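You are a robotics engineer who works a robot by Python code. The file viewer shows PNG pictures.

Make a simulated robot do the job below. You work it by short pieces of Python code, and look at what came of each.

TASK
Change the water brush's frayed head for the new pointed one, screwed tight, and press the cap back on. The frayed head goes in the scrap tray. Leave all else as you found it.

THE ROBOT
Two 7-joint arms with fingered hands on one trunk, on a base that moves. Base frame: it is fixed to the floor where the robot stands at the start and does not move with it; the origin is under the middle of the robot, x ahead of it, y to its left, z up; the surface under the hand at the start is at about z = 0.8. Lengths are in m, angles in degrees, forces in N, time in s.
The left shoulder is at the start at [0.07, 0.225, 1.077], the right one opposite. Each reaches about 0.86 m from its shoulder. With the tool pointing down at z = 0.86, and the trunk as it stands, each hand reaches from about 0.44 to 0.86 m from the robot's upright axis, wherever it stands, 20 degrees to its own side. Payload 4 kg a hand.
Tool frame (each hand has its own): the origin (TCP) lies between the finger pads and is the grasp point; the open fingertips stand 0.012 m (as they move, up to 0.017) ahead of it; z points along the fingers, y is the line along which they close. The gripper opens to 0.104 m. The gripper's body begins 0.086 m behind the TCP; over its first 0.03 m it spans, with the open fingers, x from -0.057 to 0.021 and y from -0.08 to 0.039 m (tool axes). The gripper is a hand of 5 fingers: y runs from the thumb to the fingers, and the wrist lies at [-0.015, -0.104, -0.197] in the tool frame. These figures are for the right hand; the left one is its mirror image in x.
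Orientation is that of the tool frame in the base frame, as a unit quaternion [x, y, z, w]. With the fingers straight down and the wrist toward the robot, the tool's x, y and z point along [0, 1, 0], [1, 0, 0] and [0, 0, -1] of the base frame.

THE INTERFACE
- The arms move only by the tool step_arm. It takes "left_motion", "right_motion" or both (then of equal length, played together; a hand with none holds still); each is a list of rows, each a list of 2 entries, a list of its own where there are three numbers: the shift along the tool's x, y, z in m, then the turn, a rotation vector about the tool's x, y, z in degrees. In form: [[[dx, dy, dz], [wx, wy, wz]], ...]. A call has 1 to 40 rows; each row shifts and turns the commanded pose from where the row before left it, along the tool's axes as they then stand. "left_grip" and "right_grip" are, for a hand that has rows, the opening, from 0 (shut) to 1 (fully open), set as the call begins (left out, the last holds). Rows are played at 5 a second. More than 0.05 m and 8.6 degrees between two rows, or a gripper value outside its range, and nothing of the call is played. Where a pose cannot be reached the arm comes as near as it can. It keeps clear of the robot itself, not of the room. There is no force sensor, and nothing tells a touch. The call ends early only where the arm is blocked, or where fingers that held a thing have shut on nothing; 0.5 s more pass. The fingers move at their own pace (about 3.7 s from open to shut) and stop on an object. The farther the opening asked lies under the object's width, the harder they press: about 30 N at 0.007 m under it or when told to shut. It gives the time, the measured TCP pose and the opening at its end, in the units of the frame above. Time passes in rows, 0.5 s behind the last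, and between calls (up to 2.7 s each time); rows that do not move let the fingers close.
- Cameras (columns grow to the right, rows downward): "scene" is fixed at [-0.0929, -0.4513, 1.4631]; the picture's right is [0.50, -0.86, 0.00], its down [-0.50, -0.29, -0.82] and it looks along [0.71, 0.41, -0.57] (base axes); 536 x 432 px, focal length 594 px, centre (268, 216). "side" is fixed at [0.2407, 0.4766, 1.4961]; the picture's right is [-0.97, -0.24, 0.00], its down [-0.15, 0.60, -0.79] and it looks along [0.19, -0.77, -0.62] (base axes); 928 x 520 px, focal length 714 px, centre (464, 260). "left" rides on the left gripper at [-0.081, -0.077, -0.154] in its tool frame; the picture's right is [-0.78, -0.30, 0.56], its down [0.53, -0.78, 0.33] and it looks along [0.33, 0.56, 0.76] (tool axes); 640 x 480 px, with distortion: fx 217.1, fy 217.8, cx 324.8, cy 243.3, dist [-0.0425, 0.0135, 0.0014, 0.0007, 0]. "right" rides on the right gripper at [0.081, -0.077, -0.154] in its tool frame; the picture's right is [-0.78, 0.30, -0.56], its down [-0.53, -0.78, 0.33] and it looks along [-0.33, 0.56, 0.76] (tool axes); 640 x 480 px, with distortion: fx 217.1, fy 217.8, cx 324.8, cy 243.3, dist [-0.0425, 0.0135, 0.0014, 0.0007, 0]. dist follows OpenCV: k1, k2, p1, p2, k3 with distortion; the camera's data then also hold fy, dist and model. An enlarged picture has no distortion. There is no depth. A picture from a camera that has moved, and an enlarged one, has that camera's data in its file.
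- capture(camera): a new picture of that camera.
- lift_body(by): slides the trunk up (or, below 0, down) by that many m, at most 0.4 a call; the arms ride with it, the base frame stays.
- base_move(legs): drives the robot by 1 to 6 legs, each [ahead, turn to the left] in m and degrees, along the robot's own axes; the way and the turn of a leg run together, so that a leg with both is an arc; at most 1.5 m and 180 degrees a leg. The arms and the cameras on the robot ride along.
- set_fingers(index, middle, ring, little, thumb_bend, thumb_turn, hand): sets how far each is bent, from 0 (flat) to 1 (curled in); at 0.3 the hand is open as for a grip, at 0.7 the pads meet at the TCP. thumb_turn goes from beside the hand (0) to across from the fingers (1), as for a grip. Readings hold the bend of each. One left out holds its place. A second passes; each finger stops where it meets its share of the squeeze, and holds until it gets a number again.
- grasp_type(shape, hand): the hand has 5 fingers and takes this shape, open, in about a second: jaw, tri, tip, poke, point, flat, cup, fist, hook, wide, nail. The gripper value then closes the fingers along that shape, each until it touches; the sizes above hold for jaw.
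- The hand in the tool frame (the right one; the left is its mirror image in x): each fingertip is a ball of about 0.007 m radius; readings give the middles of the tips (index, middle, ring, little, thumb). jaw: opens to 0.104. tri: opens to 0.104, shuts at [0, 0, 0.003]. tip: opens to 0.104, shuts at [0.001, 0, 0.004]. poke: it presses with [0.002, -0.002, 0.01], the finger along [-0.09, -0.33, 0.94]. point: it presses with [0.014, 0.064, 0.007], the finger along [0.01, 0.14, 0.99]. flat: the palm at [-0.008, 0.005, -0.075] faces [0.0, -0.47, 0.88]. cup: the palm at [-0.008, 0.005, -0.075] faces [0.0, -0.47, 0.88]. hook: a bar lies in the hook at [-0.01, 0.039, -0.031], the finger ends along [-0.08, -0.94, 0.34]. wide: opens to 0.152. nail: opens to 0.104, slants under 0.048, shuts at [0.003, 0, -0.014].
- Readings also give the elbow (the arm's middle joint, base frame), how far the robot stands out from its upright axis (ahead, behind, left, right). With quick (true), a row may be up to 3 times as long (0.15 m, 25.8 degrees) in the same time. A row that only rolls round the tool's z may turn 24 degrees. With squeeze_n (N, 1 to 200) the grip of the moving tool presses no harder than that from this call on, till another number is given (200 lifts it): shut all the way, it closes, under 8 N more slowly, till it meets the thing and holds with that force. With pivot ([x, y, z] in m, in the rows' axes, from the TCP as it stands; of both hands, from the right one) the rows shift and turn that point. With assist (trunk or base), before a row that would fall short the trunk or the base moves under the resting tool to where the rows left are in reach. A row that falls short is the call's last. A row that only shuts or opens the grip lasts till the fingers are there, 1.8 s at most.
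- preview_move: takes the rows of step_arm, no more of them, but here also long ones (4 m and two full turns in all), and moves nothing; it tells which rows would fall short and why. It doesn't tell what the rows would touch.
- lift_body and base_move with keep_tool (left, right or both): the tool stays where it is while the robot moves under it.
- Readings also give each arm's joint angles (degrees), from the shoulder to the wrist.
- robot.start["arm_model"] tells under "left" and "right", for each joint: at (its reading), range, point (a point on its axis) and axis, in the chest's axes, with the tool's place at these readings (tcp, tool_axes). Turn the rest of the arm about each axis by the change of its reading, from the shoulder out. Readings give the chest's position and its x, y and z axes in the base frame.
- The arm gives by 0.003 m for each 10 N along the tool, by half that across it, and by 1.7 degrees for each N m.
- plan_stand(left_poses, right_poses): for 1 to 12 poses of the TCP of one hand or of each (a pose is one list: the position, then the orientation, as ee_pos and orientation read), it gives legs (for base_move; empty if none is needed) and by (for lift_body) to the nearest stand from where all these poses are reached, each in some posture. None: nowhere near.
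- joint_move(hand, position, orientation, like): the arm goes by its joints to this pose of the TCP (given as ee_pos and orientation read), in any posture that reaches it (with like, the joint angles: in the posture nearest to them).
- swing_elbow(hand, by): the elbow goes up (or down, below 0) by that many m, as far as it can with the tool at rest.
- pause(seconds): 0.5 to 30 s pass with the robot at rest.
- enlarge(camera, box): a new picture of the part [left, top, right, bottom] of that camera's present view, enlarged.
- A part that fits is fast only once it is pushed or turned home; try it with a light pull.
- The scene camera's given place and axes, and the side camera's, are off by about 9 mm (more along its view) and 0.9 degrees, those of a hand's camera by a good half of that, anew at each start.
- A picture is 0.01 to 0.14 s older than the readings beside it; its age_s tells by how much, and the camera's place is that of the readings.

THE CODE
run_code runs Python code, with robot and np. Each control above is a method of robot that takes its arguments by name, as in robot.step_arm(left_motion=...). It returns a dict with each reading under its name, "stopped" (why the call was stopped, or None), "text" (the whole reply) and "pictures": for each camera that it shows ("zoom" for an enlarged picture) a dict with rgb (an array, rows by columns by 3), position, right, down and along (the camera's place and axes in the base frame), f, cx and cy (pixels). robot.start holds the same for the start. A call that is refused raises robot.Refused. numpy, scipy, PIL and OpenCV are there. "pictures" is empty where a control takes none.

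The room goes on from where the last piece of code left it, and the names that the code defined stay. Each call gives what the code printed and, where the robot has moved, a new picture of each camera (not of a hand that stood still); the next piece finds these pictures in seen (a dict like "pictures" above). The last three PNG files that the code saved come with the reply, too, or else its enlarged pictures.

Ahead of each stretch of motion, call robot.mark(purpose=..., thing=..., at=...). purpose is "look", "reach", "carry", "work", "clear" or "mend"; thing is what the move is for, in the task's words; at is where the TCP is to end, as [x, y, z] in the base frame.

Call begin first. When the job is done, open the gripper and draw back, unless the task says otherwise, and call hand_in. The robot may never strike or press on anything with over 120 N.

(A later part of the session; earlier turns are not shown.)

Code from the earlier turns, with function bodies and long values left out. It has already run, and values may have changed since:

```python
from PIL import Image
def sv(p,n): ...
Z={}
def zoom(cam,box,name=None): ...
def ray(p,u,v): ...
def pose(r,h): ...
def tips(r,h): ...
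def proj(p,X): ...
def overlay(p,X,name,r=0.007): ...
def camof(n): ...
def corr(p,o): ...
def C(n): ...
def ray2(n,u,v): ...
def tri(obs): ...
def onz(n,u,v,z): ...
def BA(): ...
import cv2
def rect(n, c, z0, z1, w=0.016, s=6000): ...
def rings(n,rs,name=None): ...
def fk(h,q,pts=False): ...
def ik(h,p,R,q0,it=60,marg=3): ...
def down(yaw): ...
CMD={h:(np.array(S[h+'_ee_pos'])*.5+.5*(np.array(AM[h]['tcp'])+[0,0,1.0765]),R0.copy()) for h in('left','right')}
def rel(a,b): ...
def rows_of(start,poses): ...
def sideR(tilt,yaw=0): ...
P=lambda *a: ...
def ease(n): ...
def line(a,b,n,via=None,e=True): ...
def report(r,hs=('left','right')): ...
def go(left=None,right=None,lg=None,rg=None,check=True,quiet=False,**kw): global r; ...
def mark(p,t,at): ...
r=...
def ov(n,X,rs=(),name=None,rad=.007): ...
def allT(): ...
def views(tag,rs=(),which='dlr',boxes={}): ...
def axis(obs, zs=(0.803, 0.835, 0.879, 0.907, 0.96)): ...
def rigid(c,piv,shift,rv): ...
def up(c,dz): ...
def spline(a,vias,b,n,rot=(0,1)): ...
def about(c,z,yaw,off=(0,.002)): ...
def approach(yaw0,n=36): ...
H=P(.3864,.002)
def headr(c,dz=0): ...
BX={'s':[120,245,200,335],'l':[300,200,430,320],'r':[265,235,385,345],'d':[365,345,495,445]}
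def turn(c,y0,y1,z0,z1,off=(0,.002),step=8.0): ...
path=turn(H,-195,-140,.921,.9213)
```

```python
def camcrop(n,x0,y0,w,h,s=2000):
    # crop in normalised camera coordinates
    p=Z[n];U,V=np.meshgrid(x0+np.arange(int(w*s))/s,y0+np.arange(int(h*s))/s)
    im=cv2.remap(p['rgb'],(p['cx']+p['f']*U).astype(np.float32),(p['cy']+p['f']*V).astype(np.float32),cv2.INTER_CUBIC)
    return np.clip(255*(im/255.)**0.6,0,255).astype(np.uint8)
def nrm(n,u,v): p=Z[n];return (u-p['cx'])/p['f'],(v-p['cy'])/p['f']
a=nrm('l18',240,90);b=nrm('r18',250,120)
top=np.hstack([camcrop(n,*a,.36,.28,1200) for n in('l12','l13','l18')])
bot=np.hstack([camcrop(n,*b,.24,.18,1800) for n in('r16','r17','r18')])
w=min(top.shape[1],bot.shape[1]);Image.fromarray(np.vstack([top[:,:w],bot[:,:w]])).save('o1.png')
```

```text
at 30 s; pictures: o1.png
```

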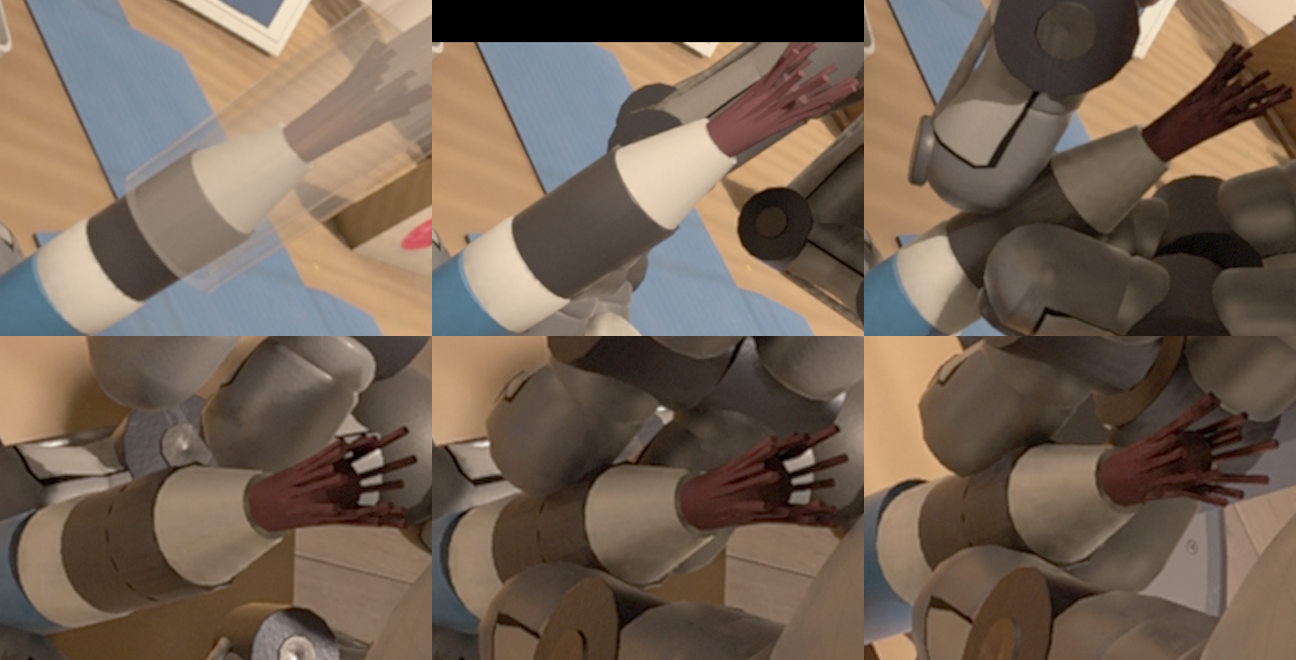

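```python
path=turn(H,-140,10,.9213,.9222)
mark('work','frayed head, unscrew',path[-1][0])
go(right=path);report(r,['left'])
views('19',headr(H),'slrd',BX)
def cmp(ls,rs,name='o1.png'):
    a=nrm('l18',240,70);b=nrm('r18',250,120)
    top=np.hstack([camcrop(n,*a,.36,.30,1200) for n in ls])
    bot=np.hstack([camcrop(n,*b,.24,.18,1800) for n in rs])
    w=min(top.shape[1],bot.shape[1]);Image.fromarray(np.vstack([top[:,:w],bot[:,:w]])).save(name)
cmp(['l13','l18','l19'],['r17','r18','r19'])
```

```text
t 34.4 stopped None chest [-0.0003, 0.0004, 1.0777]
right pos [0.3849 0.0016 0.9223] d_cmd mm [ 0.5 -0.1  0.1] dR [0.   0.   0.14] open 0.0018
   tips [ 9.1 12.6  3.8] [-8.6  6.3  2.3] [-0.6 -7.6  3.5] q [117.1, 19.8, -103.4, 133.2, -110.7, 78.8, -72.3]
t 34.4 stopped None chest [-0.0003, 0.0004, 1.0777]
left pos [0.3893 0.0084 0.8784] d_cmd mm [ 0.7  1.7 -0. ] dR [ 0.31 -0.22 -0.08] open 0.0054
   tips [-8.9  9.7  4.7] [9.3 9.1 5.3] [  0.2 -13.1   3.8] q [2.3, 42.7, -34.2, 135.5, 35.8, -25.0, 88.1]
at 34 s; pictures: scene, right, side, o_r19.png, o_d19.png, o1.png
```

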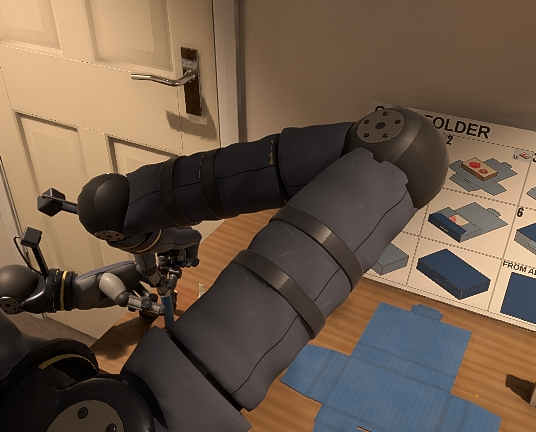

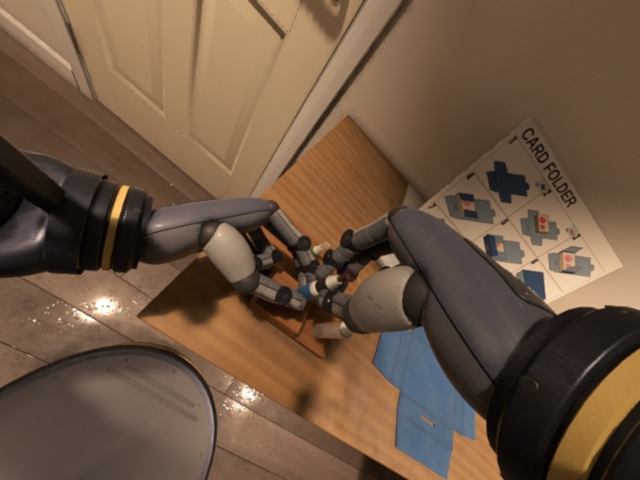

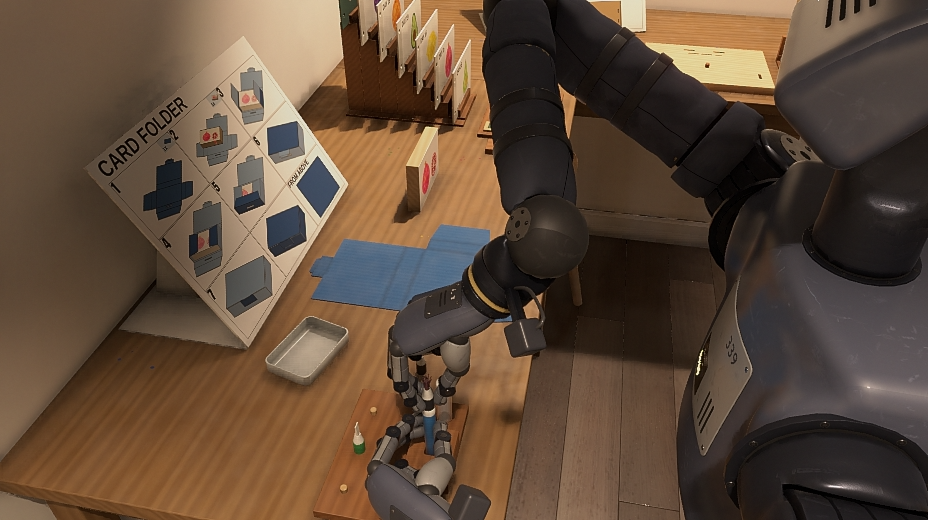

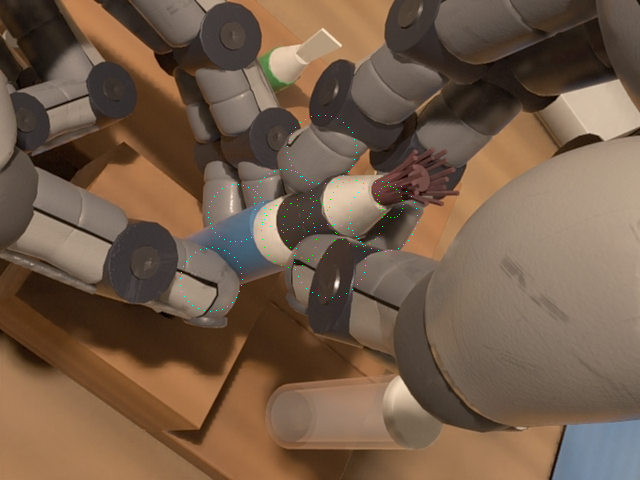

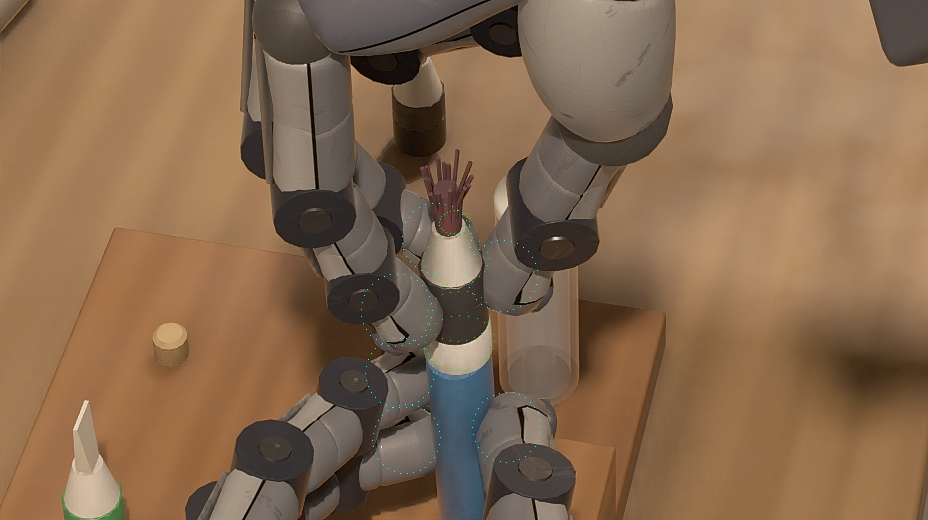

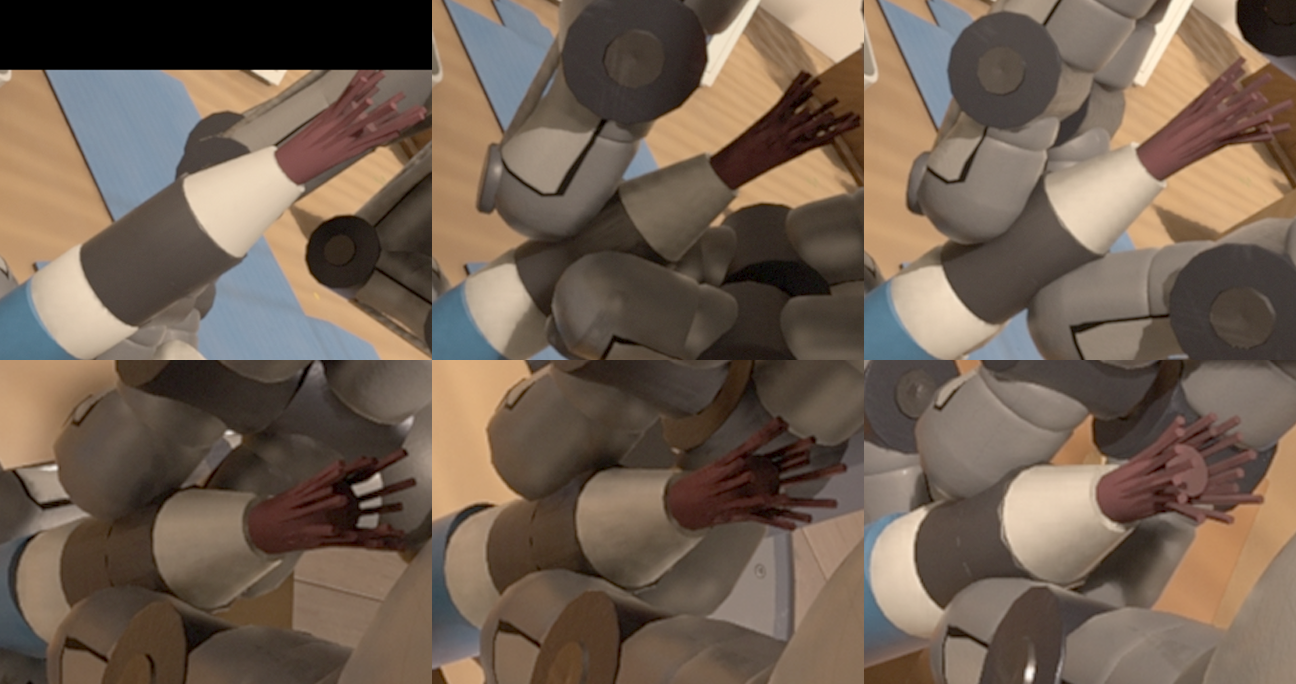

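```python
path=turn(H,10,72,.9222,.923)+[about(H,.9245,72),about(H,.9255,72)]
mark('work','frayed head, unscrew',path[-1][0])
go(right=path);report(r,['left'])
views('20',headr(H),'slrd',BX)
cmp(['l13','l19','l20'],['r18','r19','r20'])
```

```text
t 36.8 stopped None chest [-0.0001, 0.0001, 1.0778]
right pos [ 0.3861 -0.0011  0.9237] d_cmd mm [ 0.3 -1.2 -1.8] dR [-0.21  0.15 -0.19] open 0.0017
   tips [ 9.1 12.6  3.8] [-8.6  6.3  2.3] [ 0.  -8.6  3.6] q [111.5, 36.9, -104.2, 126.4, -88.7, 43.9, -159.7]
t 36.8 stopped None chest [-0.0001, 0.0001, 1.0778]
left pos [0.3885 0.0072 0.8797] d_cmd mm [-0.1  0.5  1.3] dR [ 0.24 -0.16 -0.13] open 0.0054
   tips [-8.8  8.   3.6] [9.6 9.3 4. ] [  0.8 -13.9   2.4] q [2.2, 42.7, -34.2, 135.6, 35.8, -25.0, 88.1]
at 37 s; pictures: scene, right, side, o_r20.png, o_d20.png, o1.png
```

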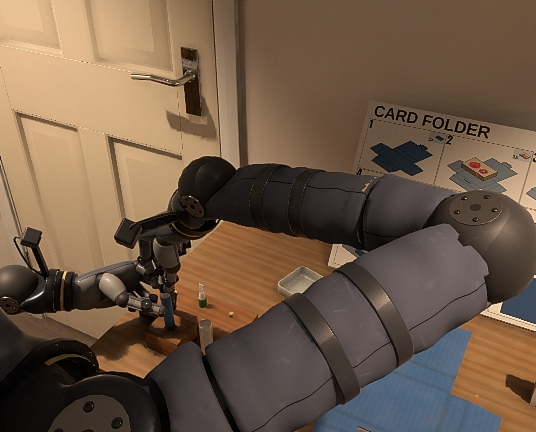

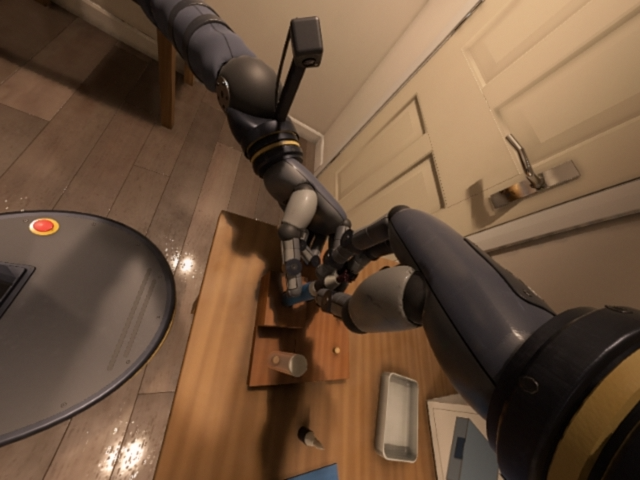

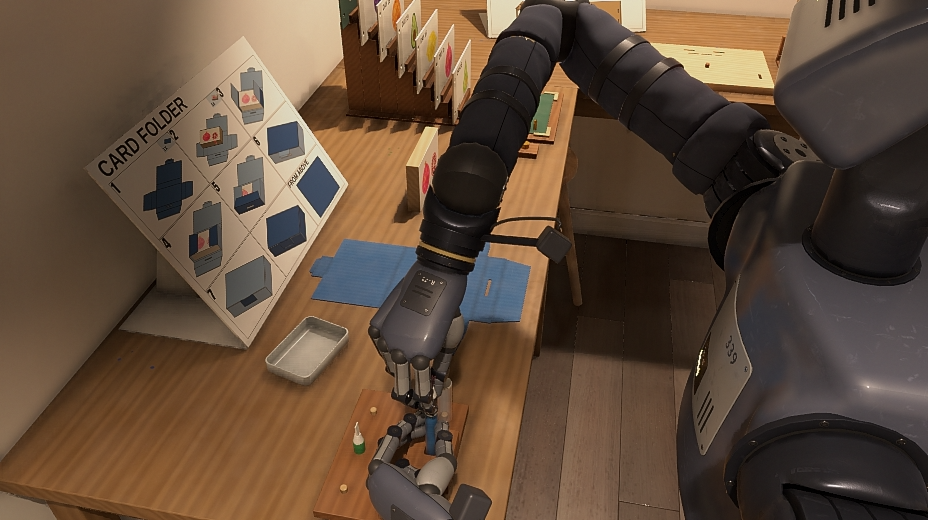

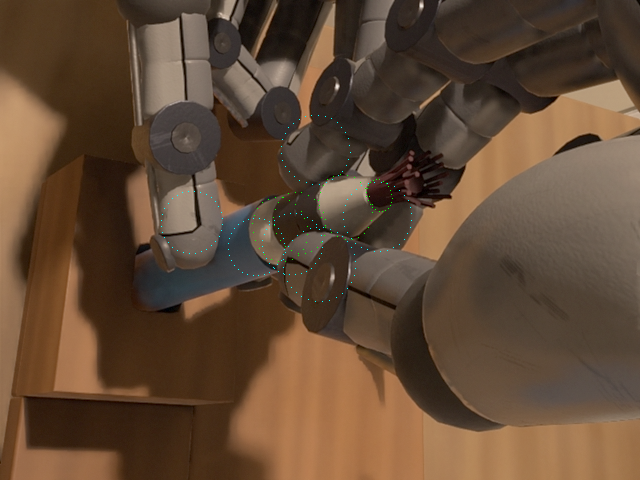

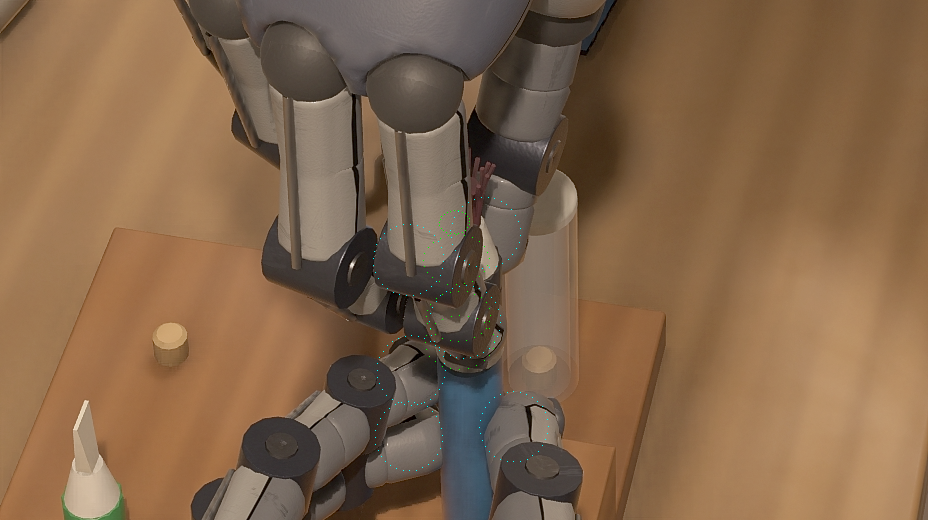

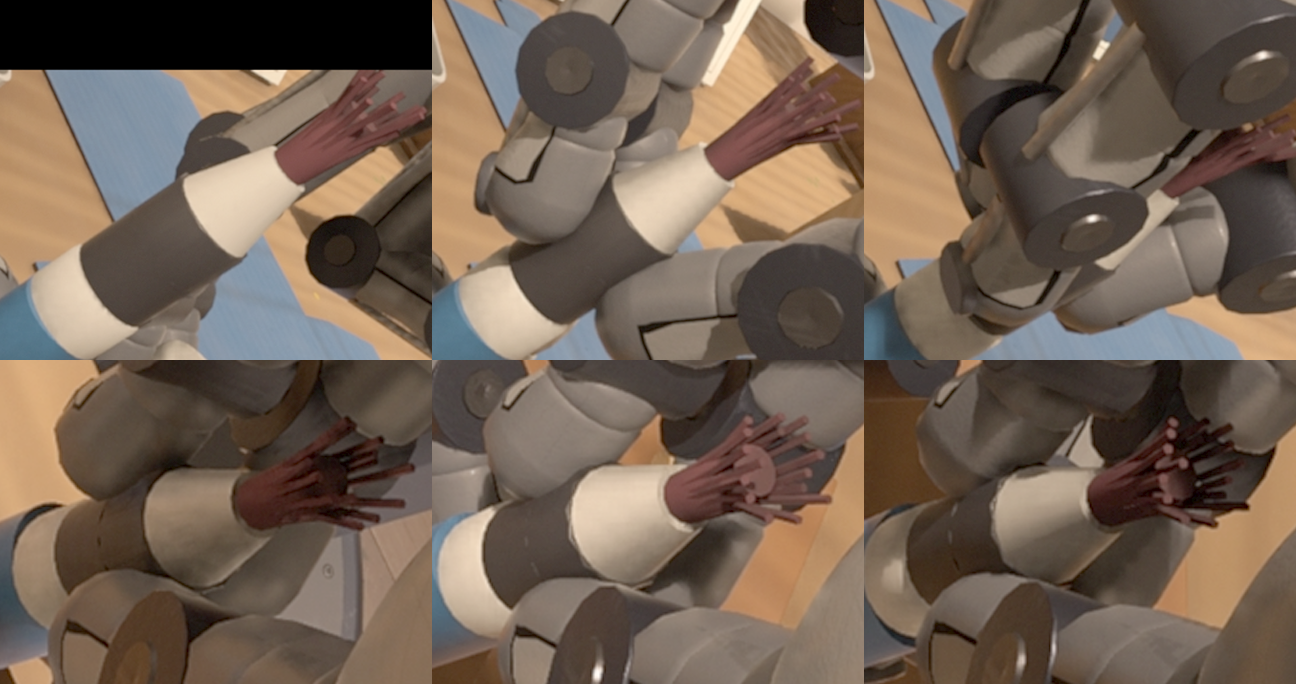

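```python
def raw(cam,box,n,g=.65):
    Z[n]=robot.enlarge(camera=cam,box=box)['pictures']['zoom']
    Image.fromarray(np.clip(255*(Z[n]['rgb']/255.)**g,0,255).astype(np.uint8)).save(n+'.png')
raw('scene',[130,255,200,320],'s21');raw('left',[340,235,420,300],'l21');raw('right',[290,260,360,315],'r21')
```

```text
at 37 s; pictures: s21.png, l21.png, r21.png
```

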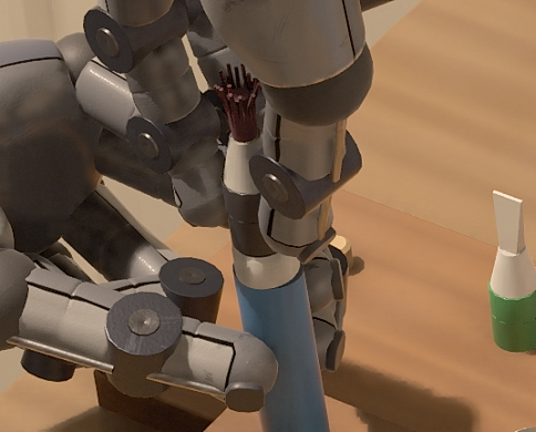

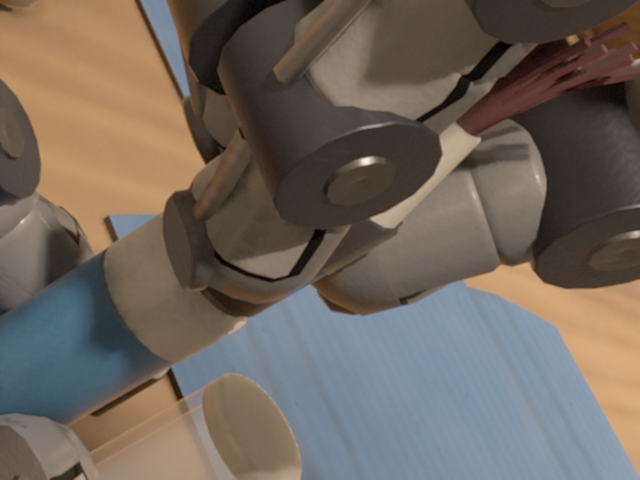

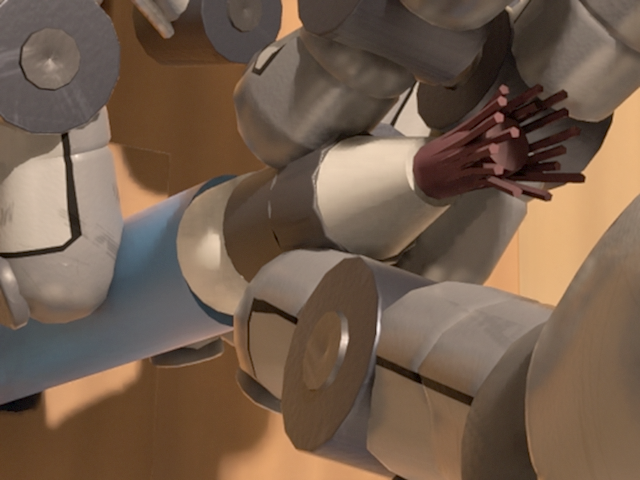

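```python
t=up(CMD['right'],.006)
mark('work','frayed head, lift off',t[0])
go(right=line(CMD['right'],t,3));report(r,['left'])
raw('scene',[130,255,200,320],'s22');raw('left',[340,235,420,300],'l22');raw('right',[290,260,360,315],'r22')
```

```text
t 37.5 stopped None chest [0.0001, 0.0004, 1.0778]
right pos [ 0.3857 -0.0001  0.9271] d_cmd mm [-0.1 -0.2 -4.4] dR [-0.21  0.15 -0.19] open 0.0017
   tips [ 9.1 12.6  3.8] [-8.6  6.3  2.3] [ 0.  -8.6  3.6] q [111.8, 37.0, -103.7, 126.3, -88.0, 44.4, -160.0]
t 37.5 stopped None chest [0.0001, 0.0004, 1.0778]
left pos [0.3875 0.0073 0.8814] d_cmd mm [-1.1  0.6  3. ] dR [ 0.08 -0.45 -0.09] open 0.0054
   tips [-8.8  8.   3.6] [10.1  8.6  4.8] [  0.8 -13.9   2.4] q [2.3, 42.8, -34.1, 135.8, 35.9, -24.9, 88.2]
at 38 s; pictures: scene, right, side, s22.png, l22.png, r22.png
```

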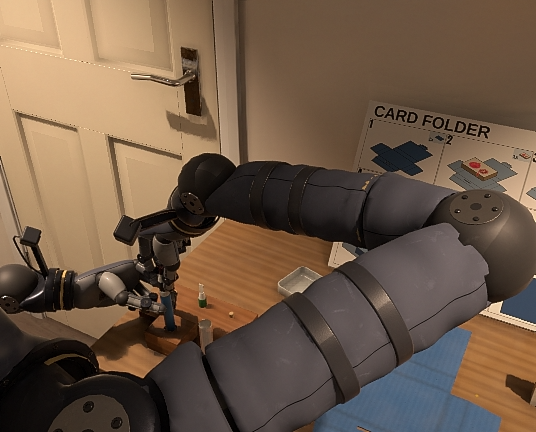

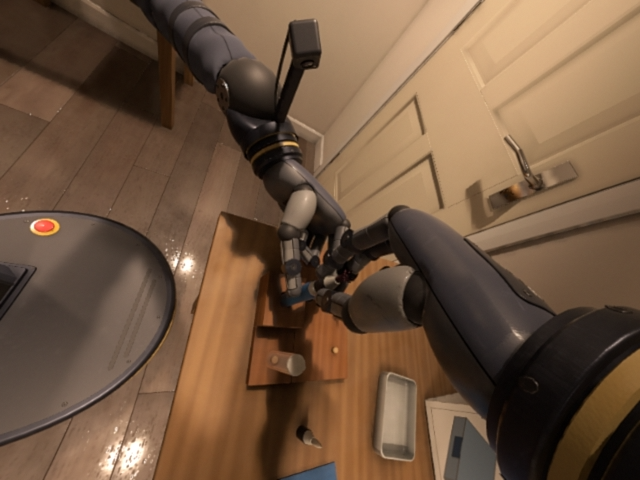

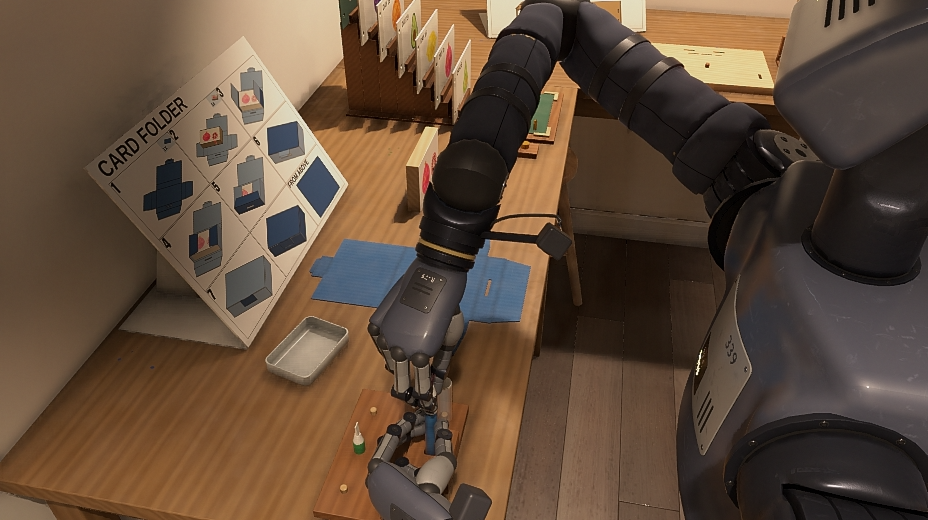

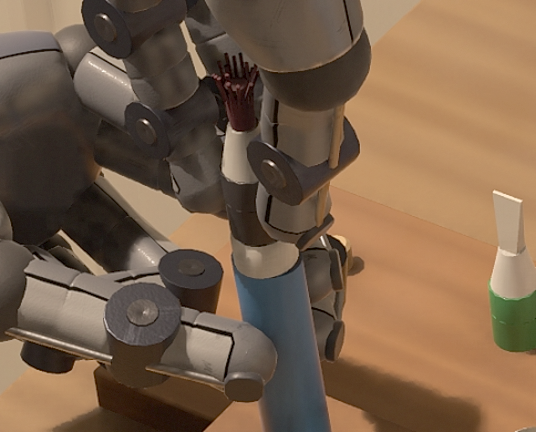

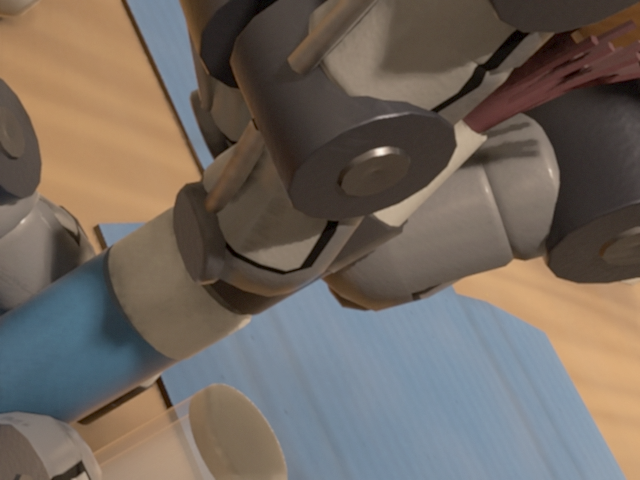

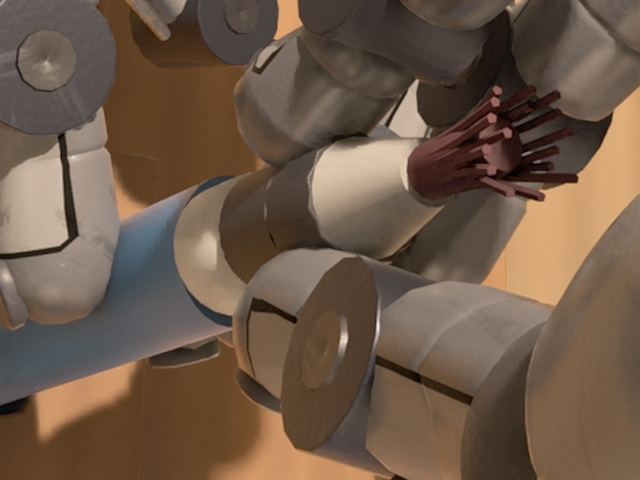

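```python
t=about(H,.9225,72)
mark('work','frayed head, regrip for the next turn',about(H,.9215,-195)[0])
go(right=line(CMD['right'],t,2))
go(right=[CMD['right']],rg=.28,check=False)
def roll(p,y0,y1,step=19):
    n=int(np.ceil(abs(y1-y0)/step));return [(p.copy(),down(y0+(y1-y0)*(i+1)/n)) for i in range(n)]
pc=P(*H,.922)
path=[(pc,down(64))]+roll(pc,64,-187)+[about(H,.9215,-195)]
go(right=path);report(r,['left'])
views('23',headr(H),'slr',BX)
```

```text
t 38.4 stopped None chest [-0.0003, 0.0005, 1.0779]
right pos [ 0.3869 -0.0021  0.9224] d_cmd mm [ 1.1 -2.2 -0.1] dR [ 0.02  0.11 -0.19] open 0.0016
   tips [ 9.8 12.1  5. ] [-8.6  6.3  2.3] [ 0.1 -8.8  2.6] q [111.2, 37.0, -104.1, 126.5, -89.2, 43.9, -159.5]
t 39.9 stopped None chest [-0.0001, 0.0002, 1.0778]
right pos [ 0.385  -0.0001  0.9217] d_cmd mm [-0.8 -0.2 -0.8] dR [-0.1   0.13 -0.19] open 0.0302
   tips [ 9.3 21.6  3.2] [-8.9 22.   4.8] [ -0.5 -23.2   3.4] q [111.1, 36.9, -104.1, 126.6, -89.3, 43.9, -159.4]
t 43.6 stopped None chest [0.0, 0.0006, 1.0775]
right pos [0.3879 0.0019 0.9205] d_cmd mm [-0.4  0.4 -1. ] dR [ 0.    0.   -0.37] open 0.0301
   tips [ 9.3 21.6  3.2] [-8.9 22.   4.8] [ -0.5 -23.2   3.4] q [112.0, 14.4, -111.4, 91.6, -31.0, 80.5, 77.4]
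t 43.6 stopped None chest [0.0, 0.0006, 1.0775]
left pos [0.3897 0.0064 0.8787] d_cmd mm [ 1.1 -0.3  0.3] dR [ 0.24 -0.16 -0.13] open 0.0049
   tips [-8.8  8.   3.6] [9.9 8.8 4.8] [  0.8 -13.9   2.4] q [2.3, 42.6, -34.2, 135.6, 35.8, -25.1, 88.1]
at 44 s; pictures: scene, right, side, o_s23.png, o_l23.png, o_r23.png
```

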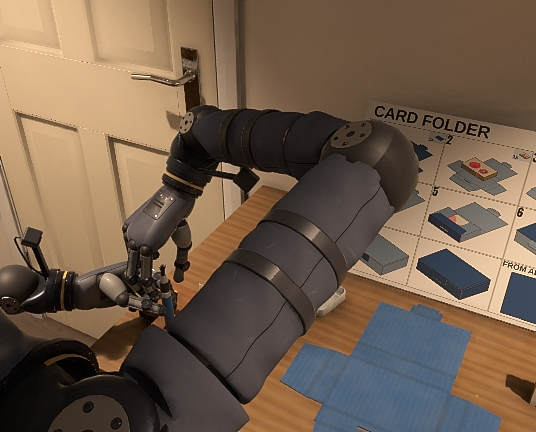

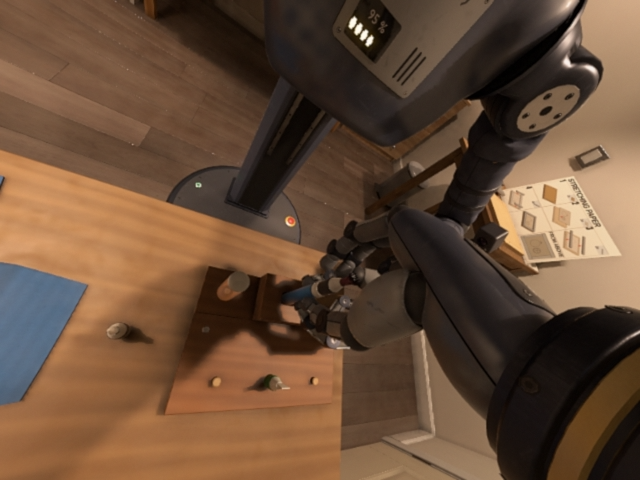

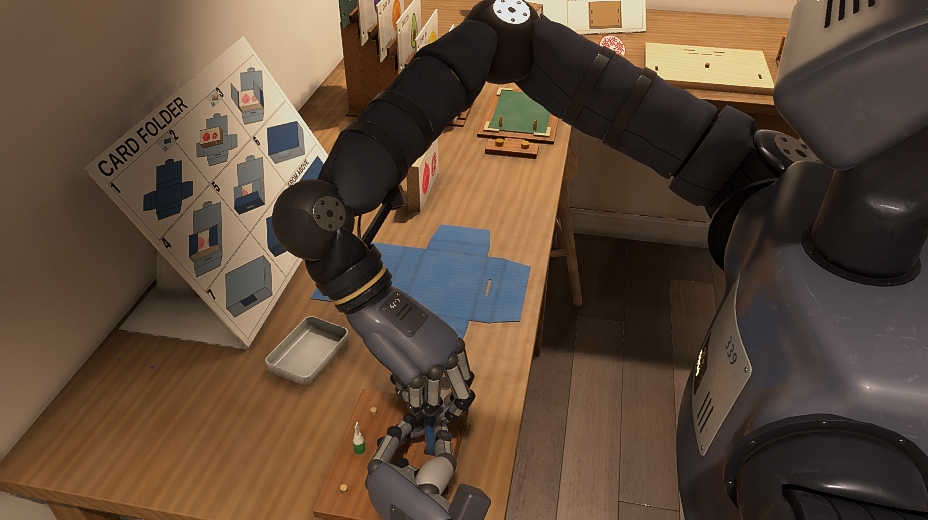

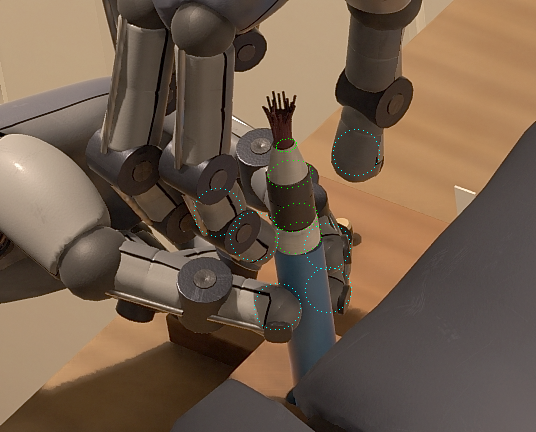

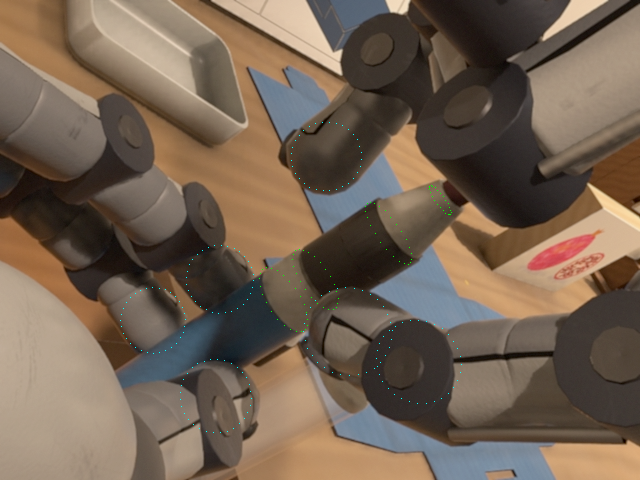

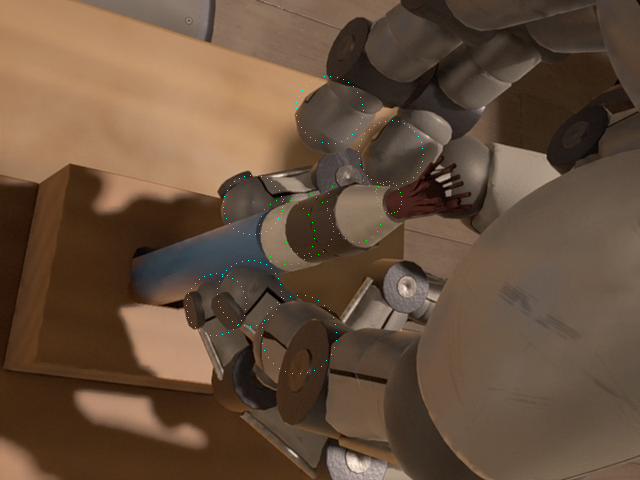

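```python
path=turn(H,-195,5,.9215,.9255)
mark('work','frayed head, unscrew',path[-1][0])
go(right=[CMD['right']],rg=0,squeeze_n=8,check=False)
go(right=path);report(r,['left'])
views('24',headr(H),'slrd',BX)
cmp(['l13','l19','l24'],['r17','r19','r24'])
```

```text
t 45.5 stopped None chest [0.0, 0.0002, 1.0775]
right pos [0.3883 0.0015 0.9202] d_cmd mm [-0.   0.  -1.3] dR [ 0.16 -0.02 -0.11] open 0.0049
   tips [ 9.6 10.6  4. ] [-9.2 10.1  3. ] [-0.2 -9.3  3.6] q [111.9, 14.4, -111.4, 91.5, -31.0, 80.6, 77.1]
t 51.1 stopped None chest [0.0, 0.0004, 1.0774]
right pos [0.3851 0.0016 0.9229] d_cmd mm [ 0.7 -0.2 -2.6] dR [-0.24 -0.09  0.43] open 0.005
   tips [ 9.1 10.4  3.8] [-9.2 10.1  3. ] [-1.  -9.   3.2] q [119.0, 17.4, -104.1, 132.3, -108.2, 80.4, -67.4]
t 51.1 stopped None chest [0.0, 0.0004, 1.0774]
left pos [0.3881 0.0063 0.8798] d_cmd mm [-0.5 -0.4  1.4] dR [ 0.13 -0.17 -0.01] open 0.0043
   tips [-9.9  8.9  4.2] [8.1 9.7 4.8] [ -1.2 -13.2   2.5] q [2.3, 42.6, -34.1, 135.6, 35.8, -25.1, 88.2]
at 51 s; pictures: scene, right, side, o_r24.png, o_d24.png, o1.png
```

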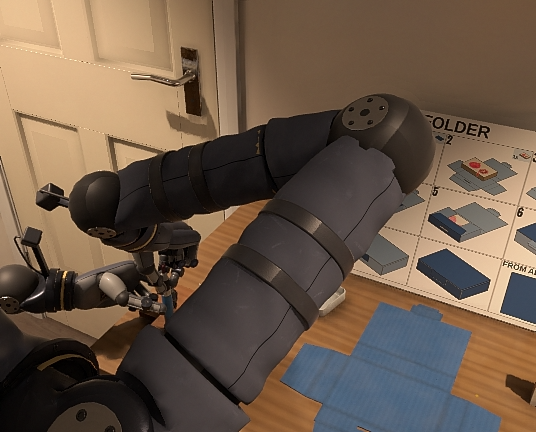

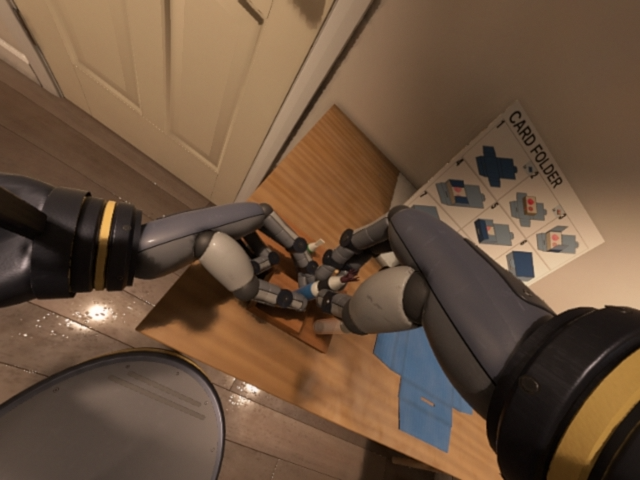

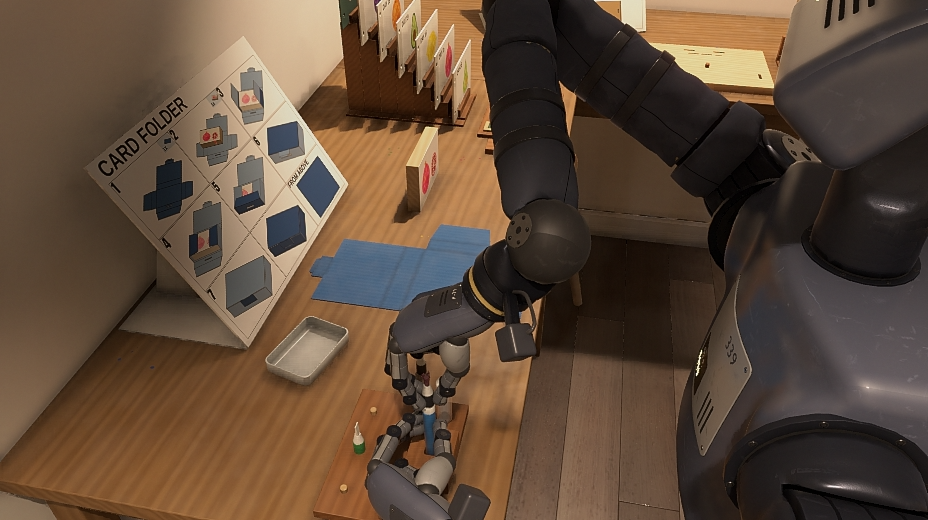

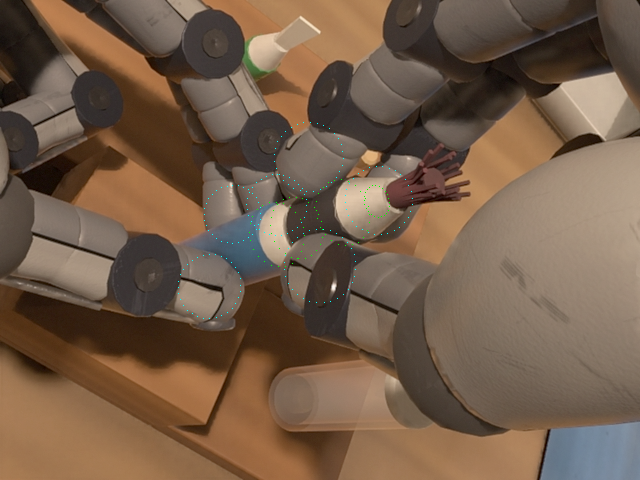

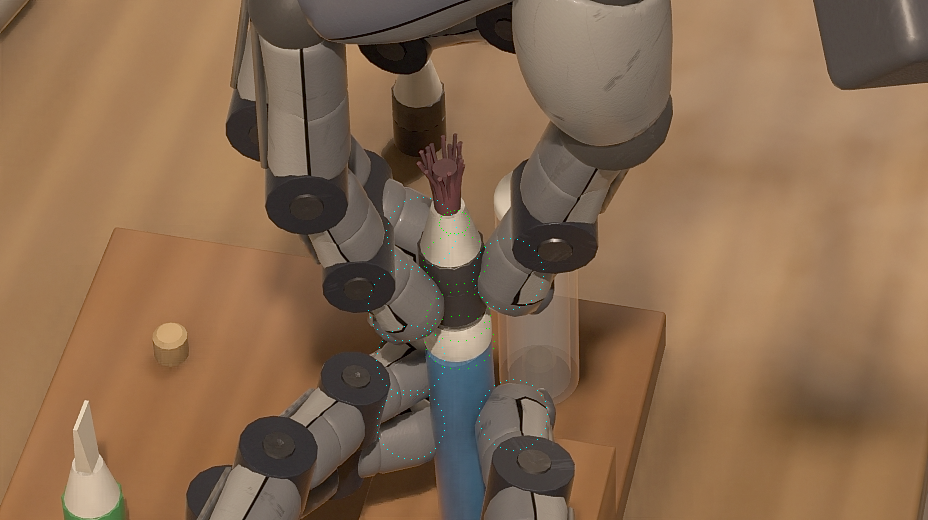

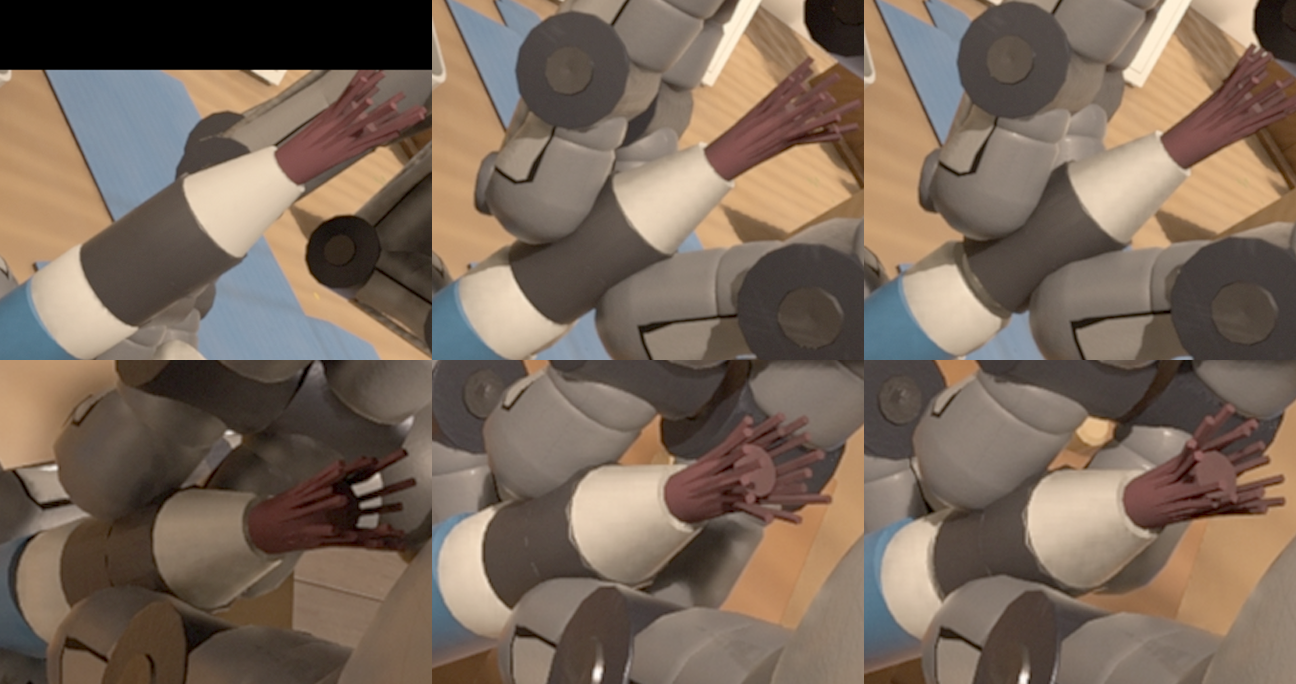

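```python
path=turn(H,5,76,.9255,.926)
mark('work','frayed head, unscrew',path[-1][0])
go(right=path);report(r,['left'])
raw('scene',[130,255,200,320],'s25');raw('left',[340,235,420,300],'l25');raw('right',[290,260,360,315],'r25')
```

```text
t 53.4 stopped None chest [0.0001, 0.0001, 1.0777]
right pos [ 0.3848 -0.0005  0.9242] d_cmd mm [-1.1 -0.6 -1.8] dR [0.27 0.31 0.22] open 0.0043
   tips [ 9.1 10.4  3.8] [-9.2 10.1  3. ] [ 0.  -9.6  2.4] q [111.4, 37.1, -104.1, 125.0, -83.6, 43.1, -168.0]
t 53.4 stopped None chest [0.0001, 0.0001, 1.0777]
left pos [0.3876 0.0062 0.8802] d_cmd mm [-1.  -0.5  1.8] dR [ 0.13 -0.27 -0.13] open 0.0046
   tips [-10.1   8.3   4.3] [8.1 9.7 4.8] [ -1.2 -13.2   2.5] q [2.3, 42.7, -34.1, 135.6, 35.9, -24.9, 88.1]
at 53 s; pictures: scene, right, side, s25.png, l25.png, r25.png
```

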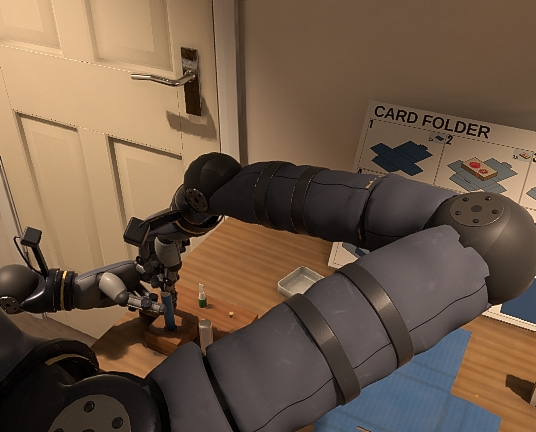

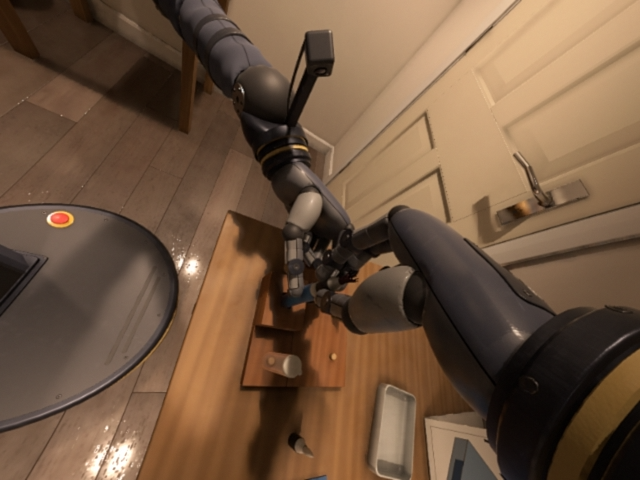

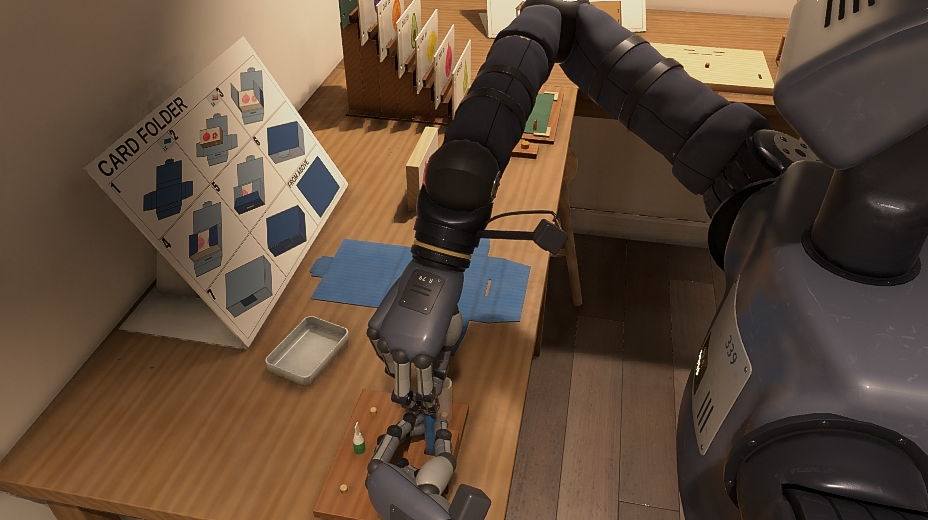

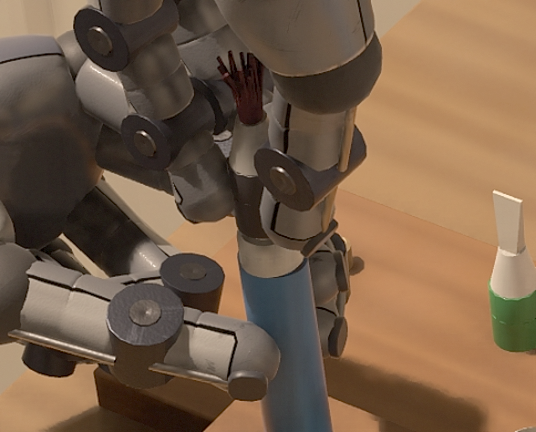

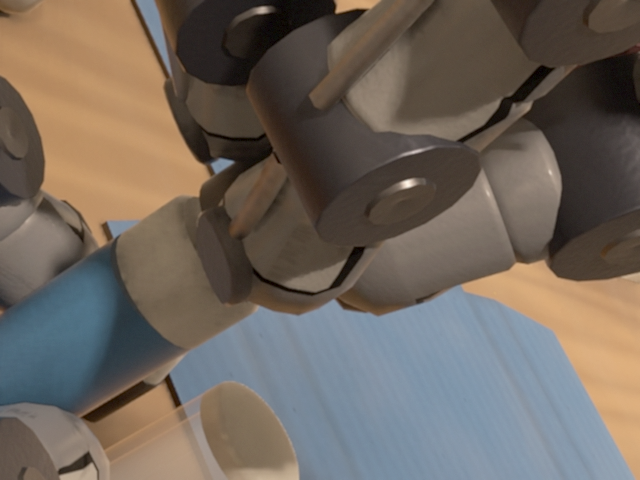

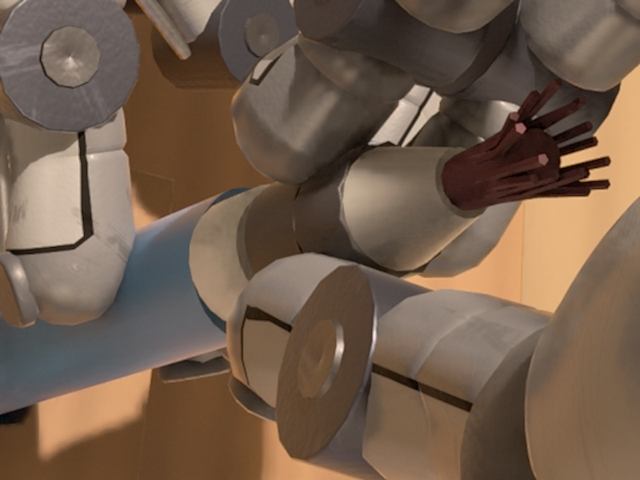

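```python
mark('work','frayed head, regrip for the next turn',about(H,.9235,-195)[0])
go(right=[about(H,.9235,76)]*1,quiet=True)
go(right=[CMD['right']],rg=.28,check=False,quiet=True)
pc=P(*H,.9235)
go(right=[(pc,down(68))]+roll(pc,68,-187)+[about(H,.9235,-195)]);report(r,['left'])
views('26',headr(H),'slr',BX)
```

```text
t 59.1 stopped None chest [0.0001, 0.0003, 1.0775]
right pos [0.3873 0.0016 0.9241] d_cmd mm [-1.   0.1  0.6] dR [-0.28  0.36 -0.11] open 0.0284
   tips [ 9.1 20.5  4. ] [-8.9 20.9  4.6] [  0.2 -23.4   3. ] q [111.5, 14.4, -110.2, 91.2, -31.3, 81.8, 78.1]
t 59.1 stopped None chest [0.0001, 0.0003, 1.0775]
left pos [0.3891 0.0069 0.879 ] d_cmd mm [0.5 0.2 0.6] dR [ 0.31 -0.22 -0.08] open 0.0051
   tips [-9.4  9.2  4.1] [8.1 9.7 4.8] [ -1.1 -12.5   3.1] q [2.3, 42.5, -34.3, 135.5, 35.7, -25.0, 88.1]
at 59 s; pictures: scene, right, side, o_s26.png, o_l26.png, o_r26.png
```

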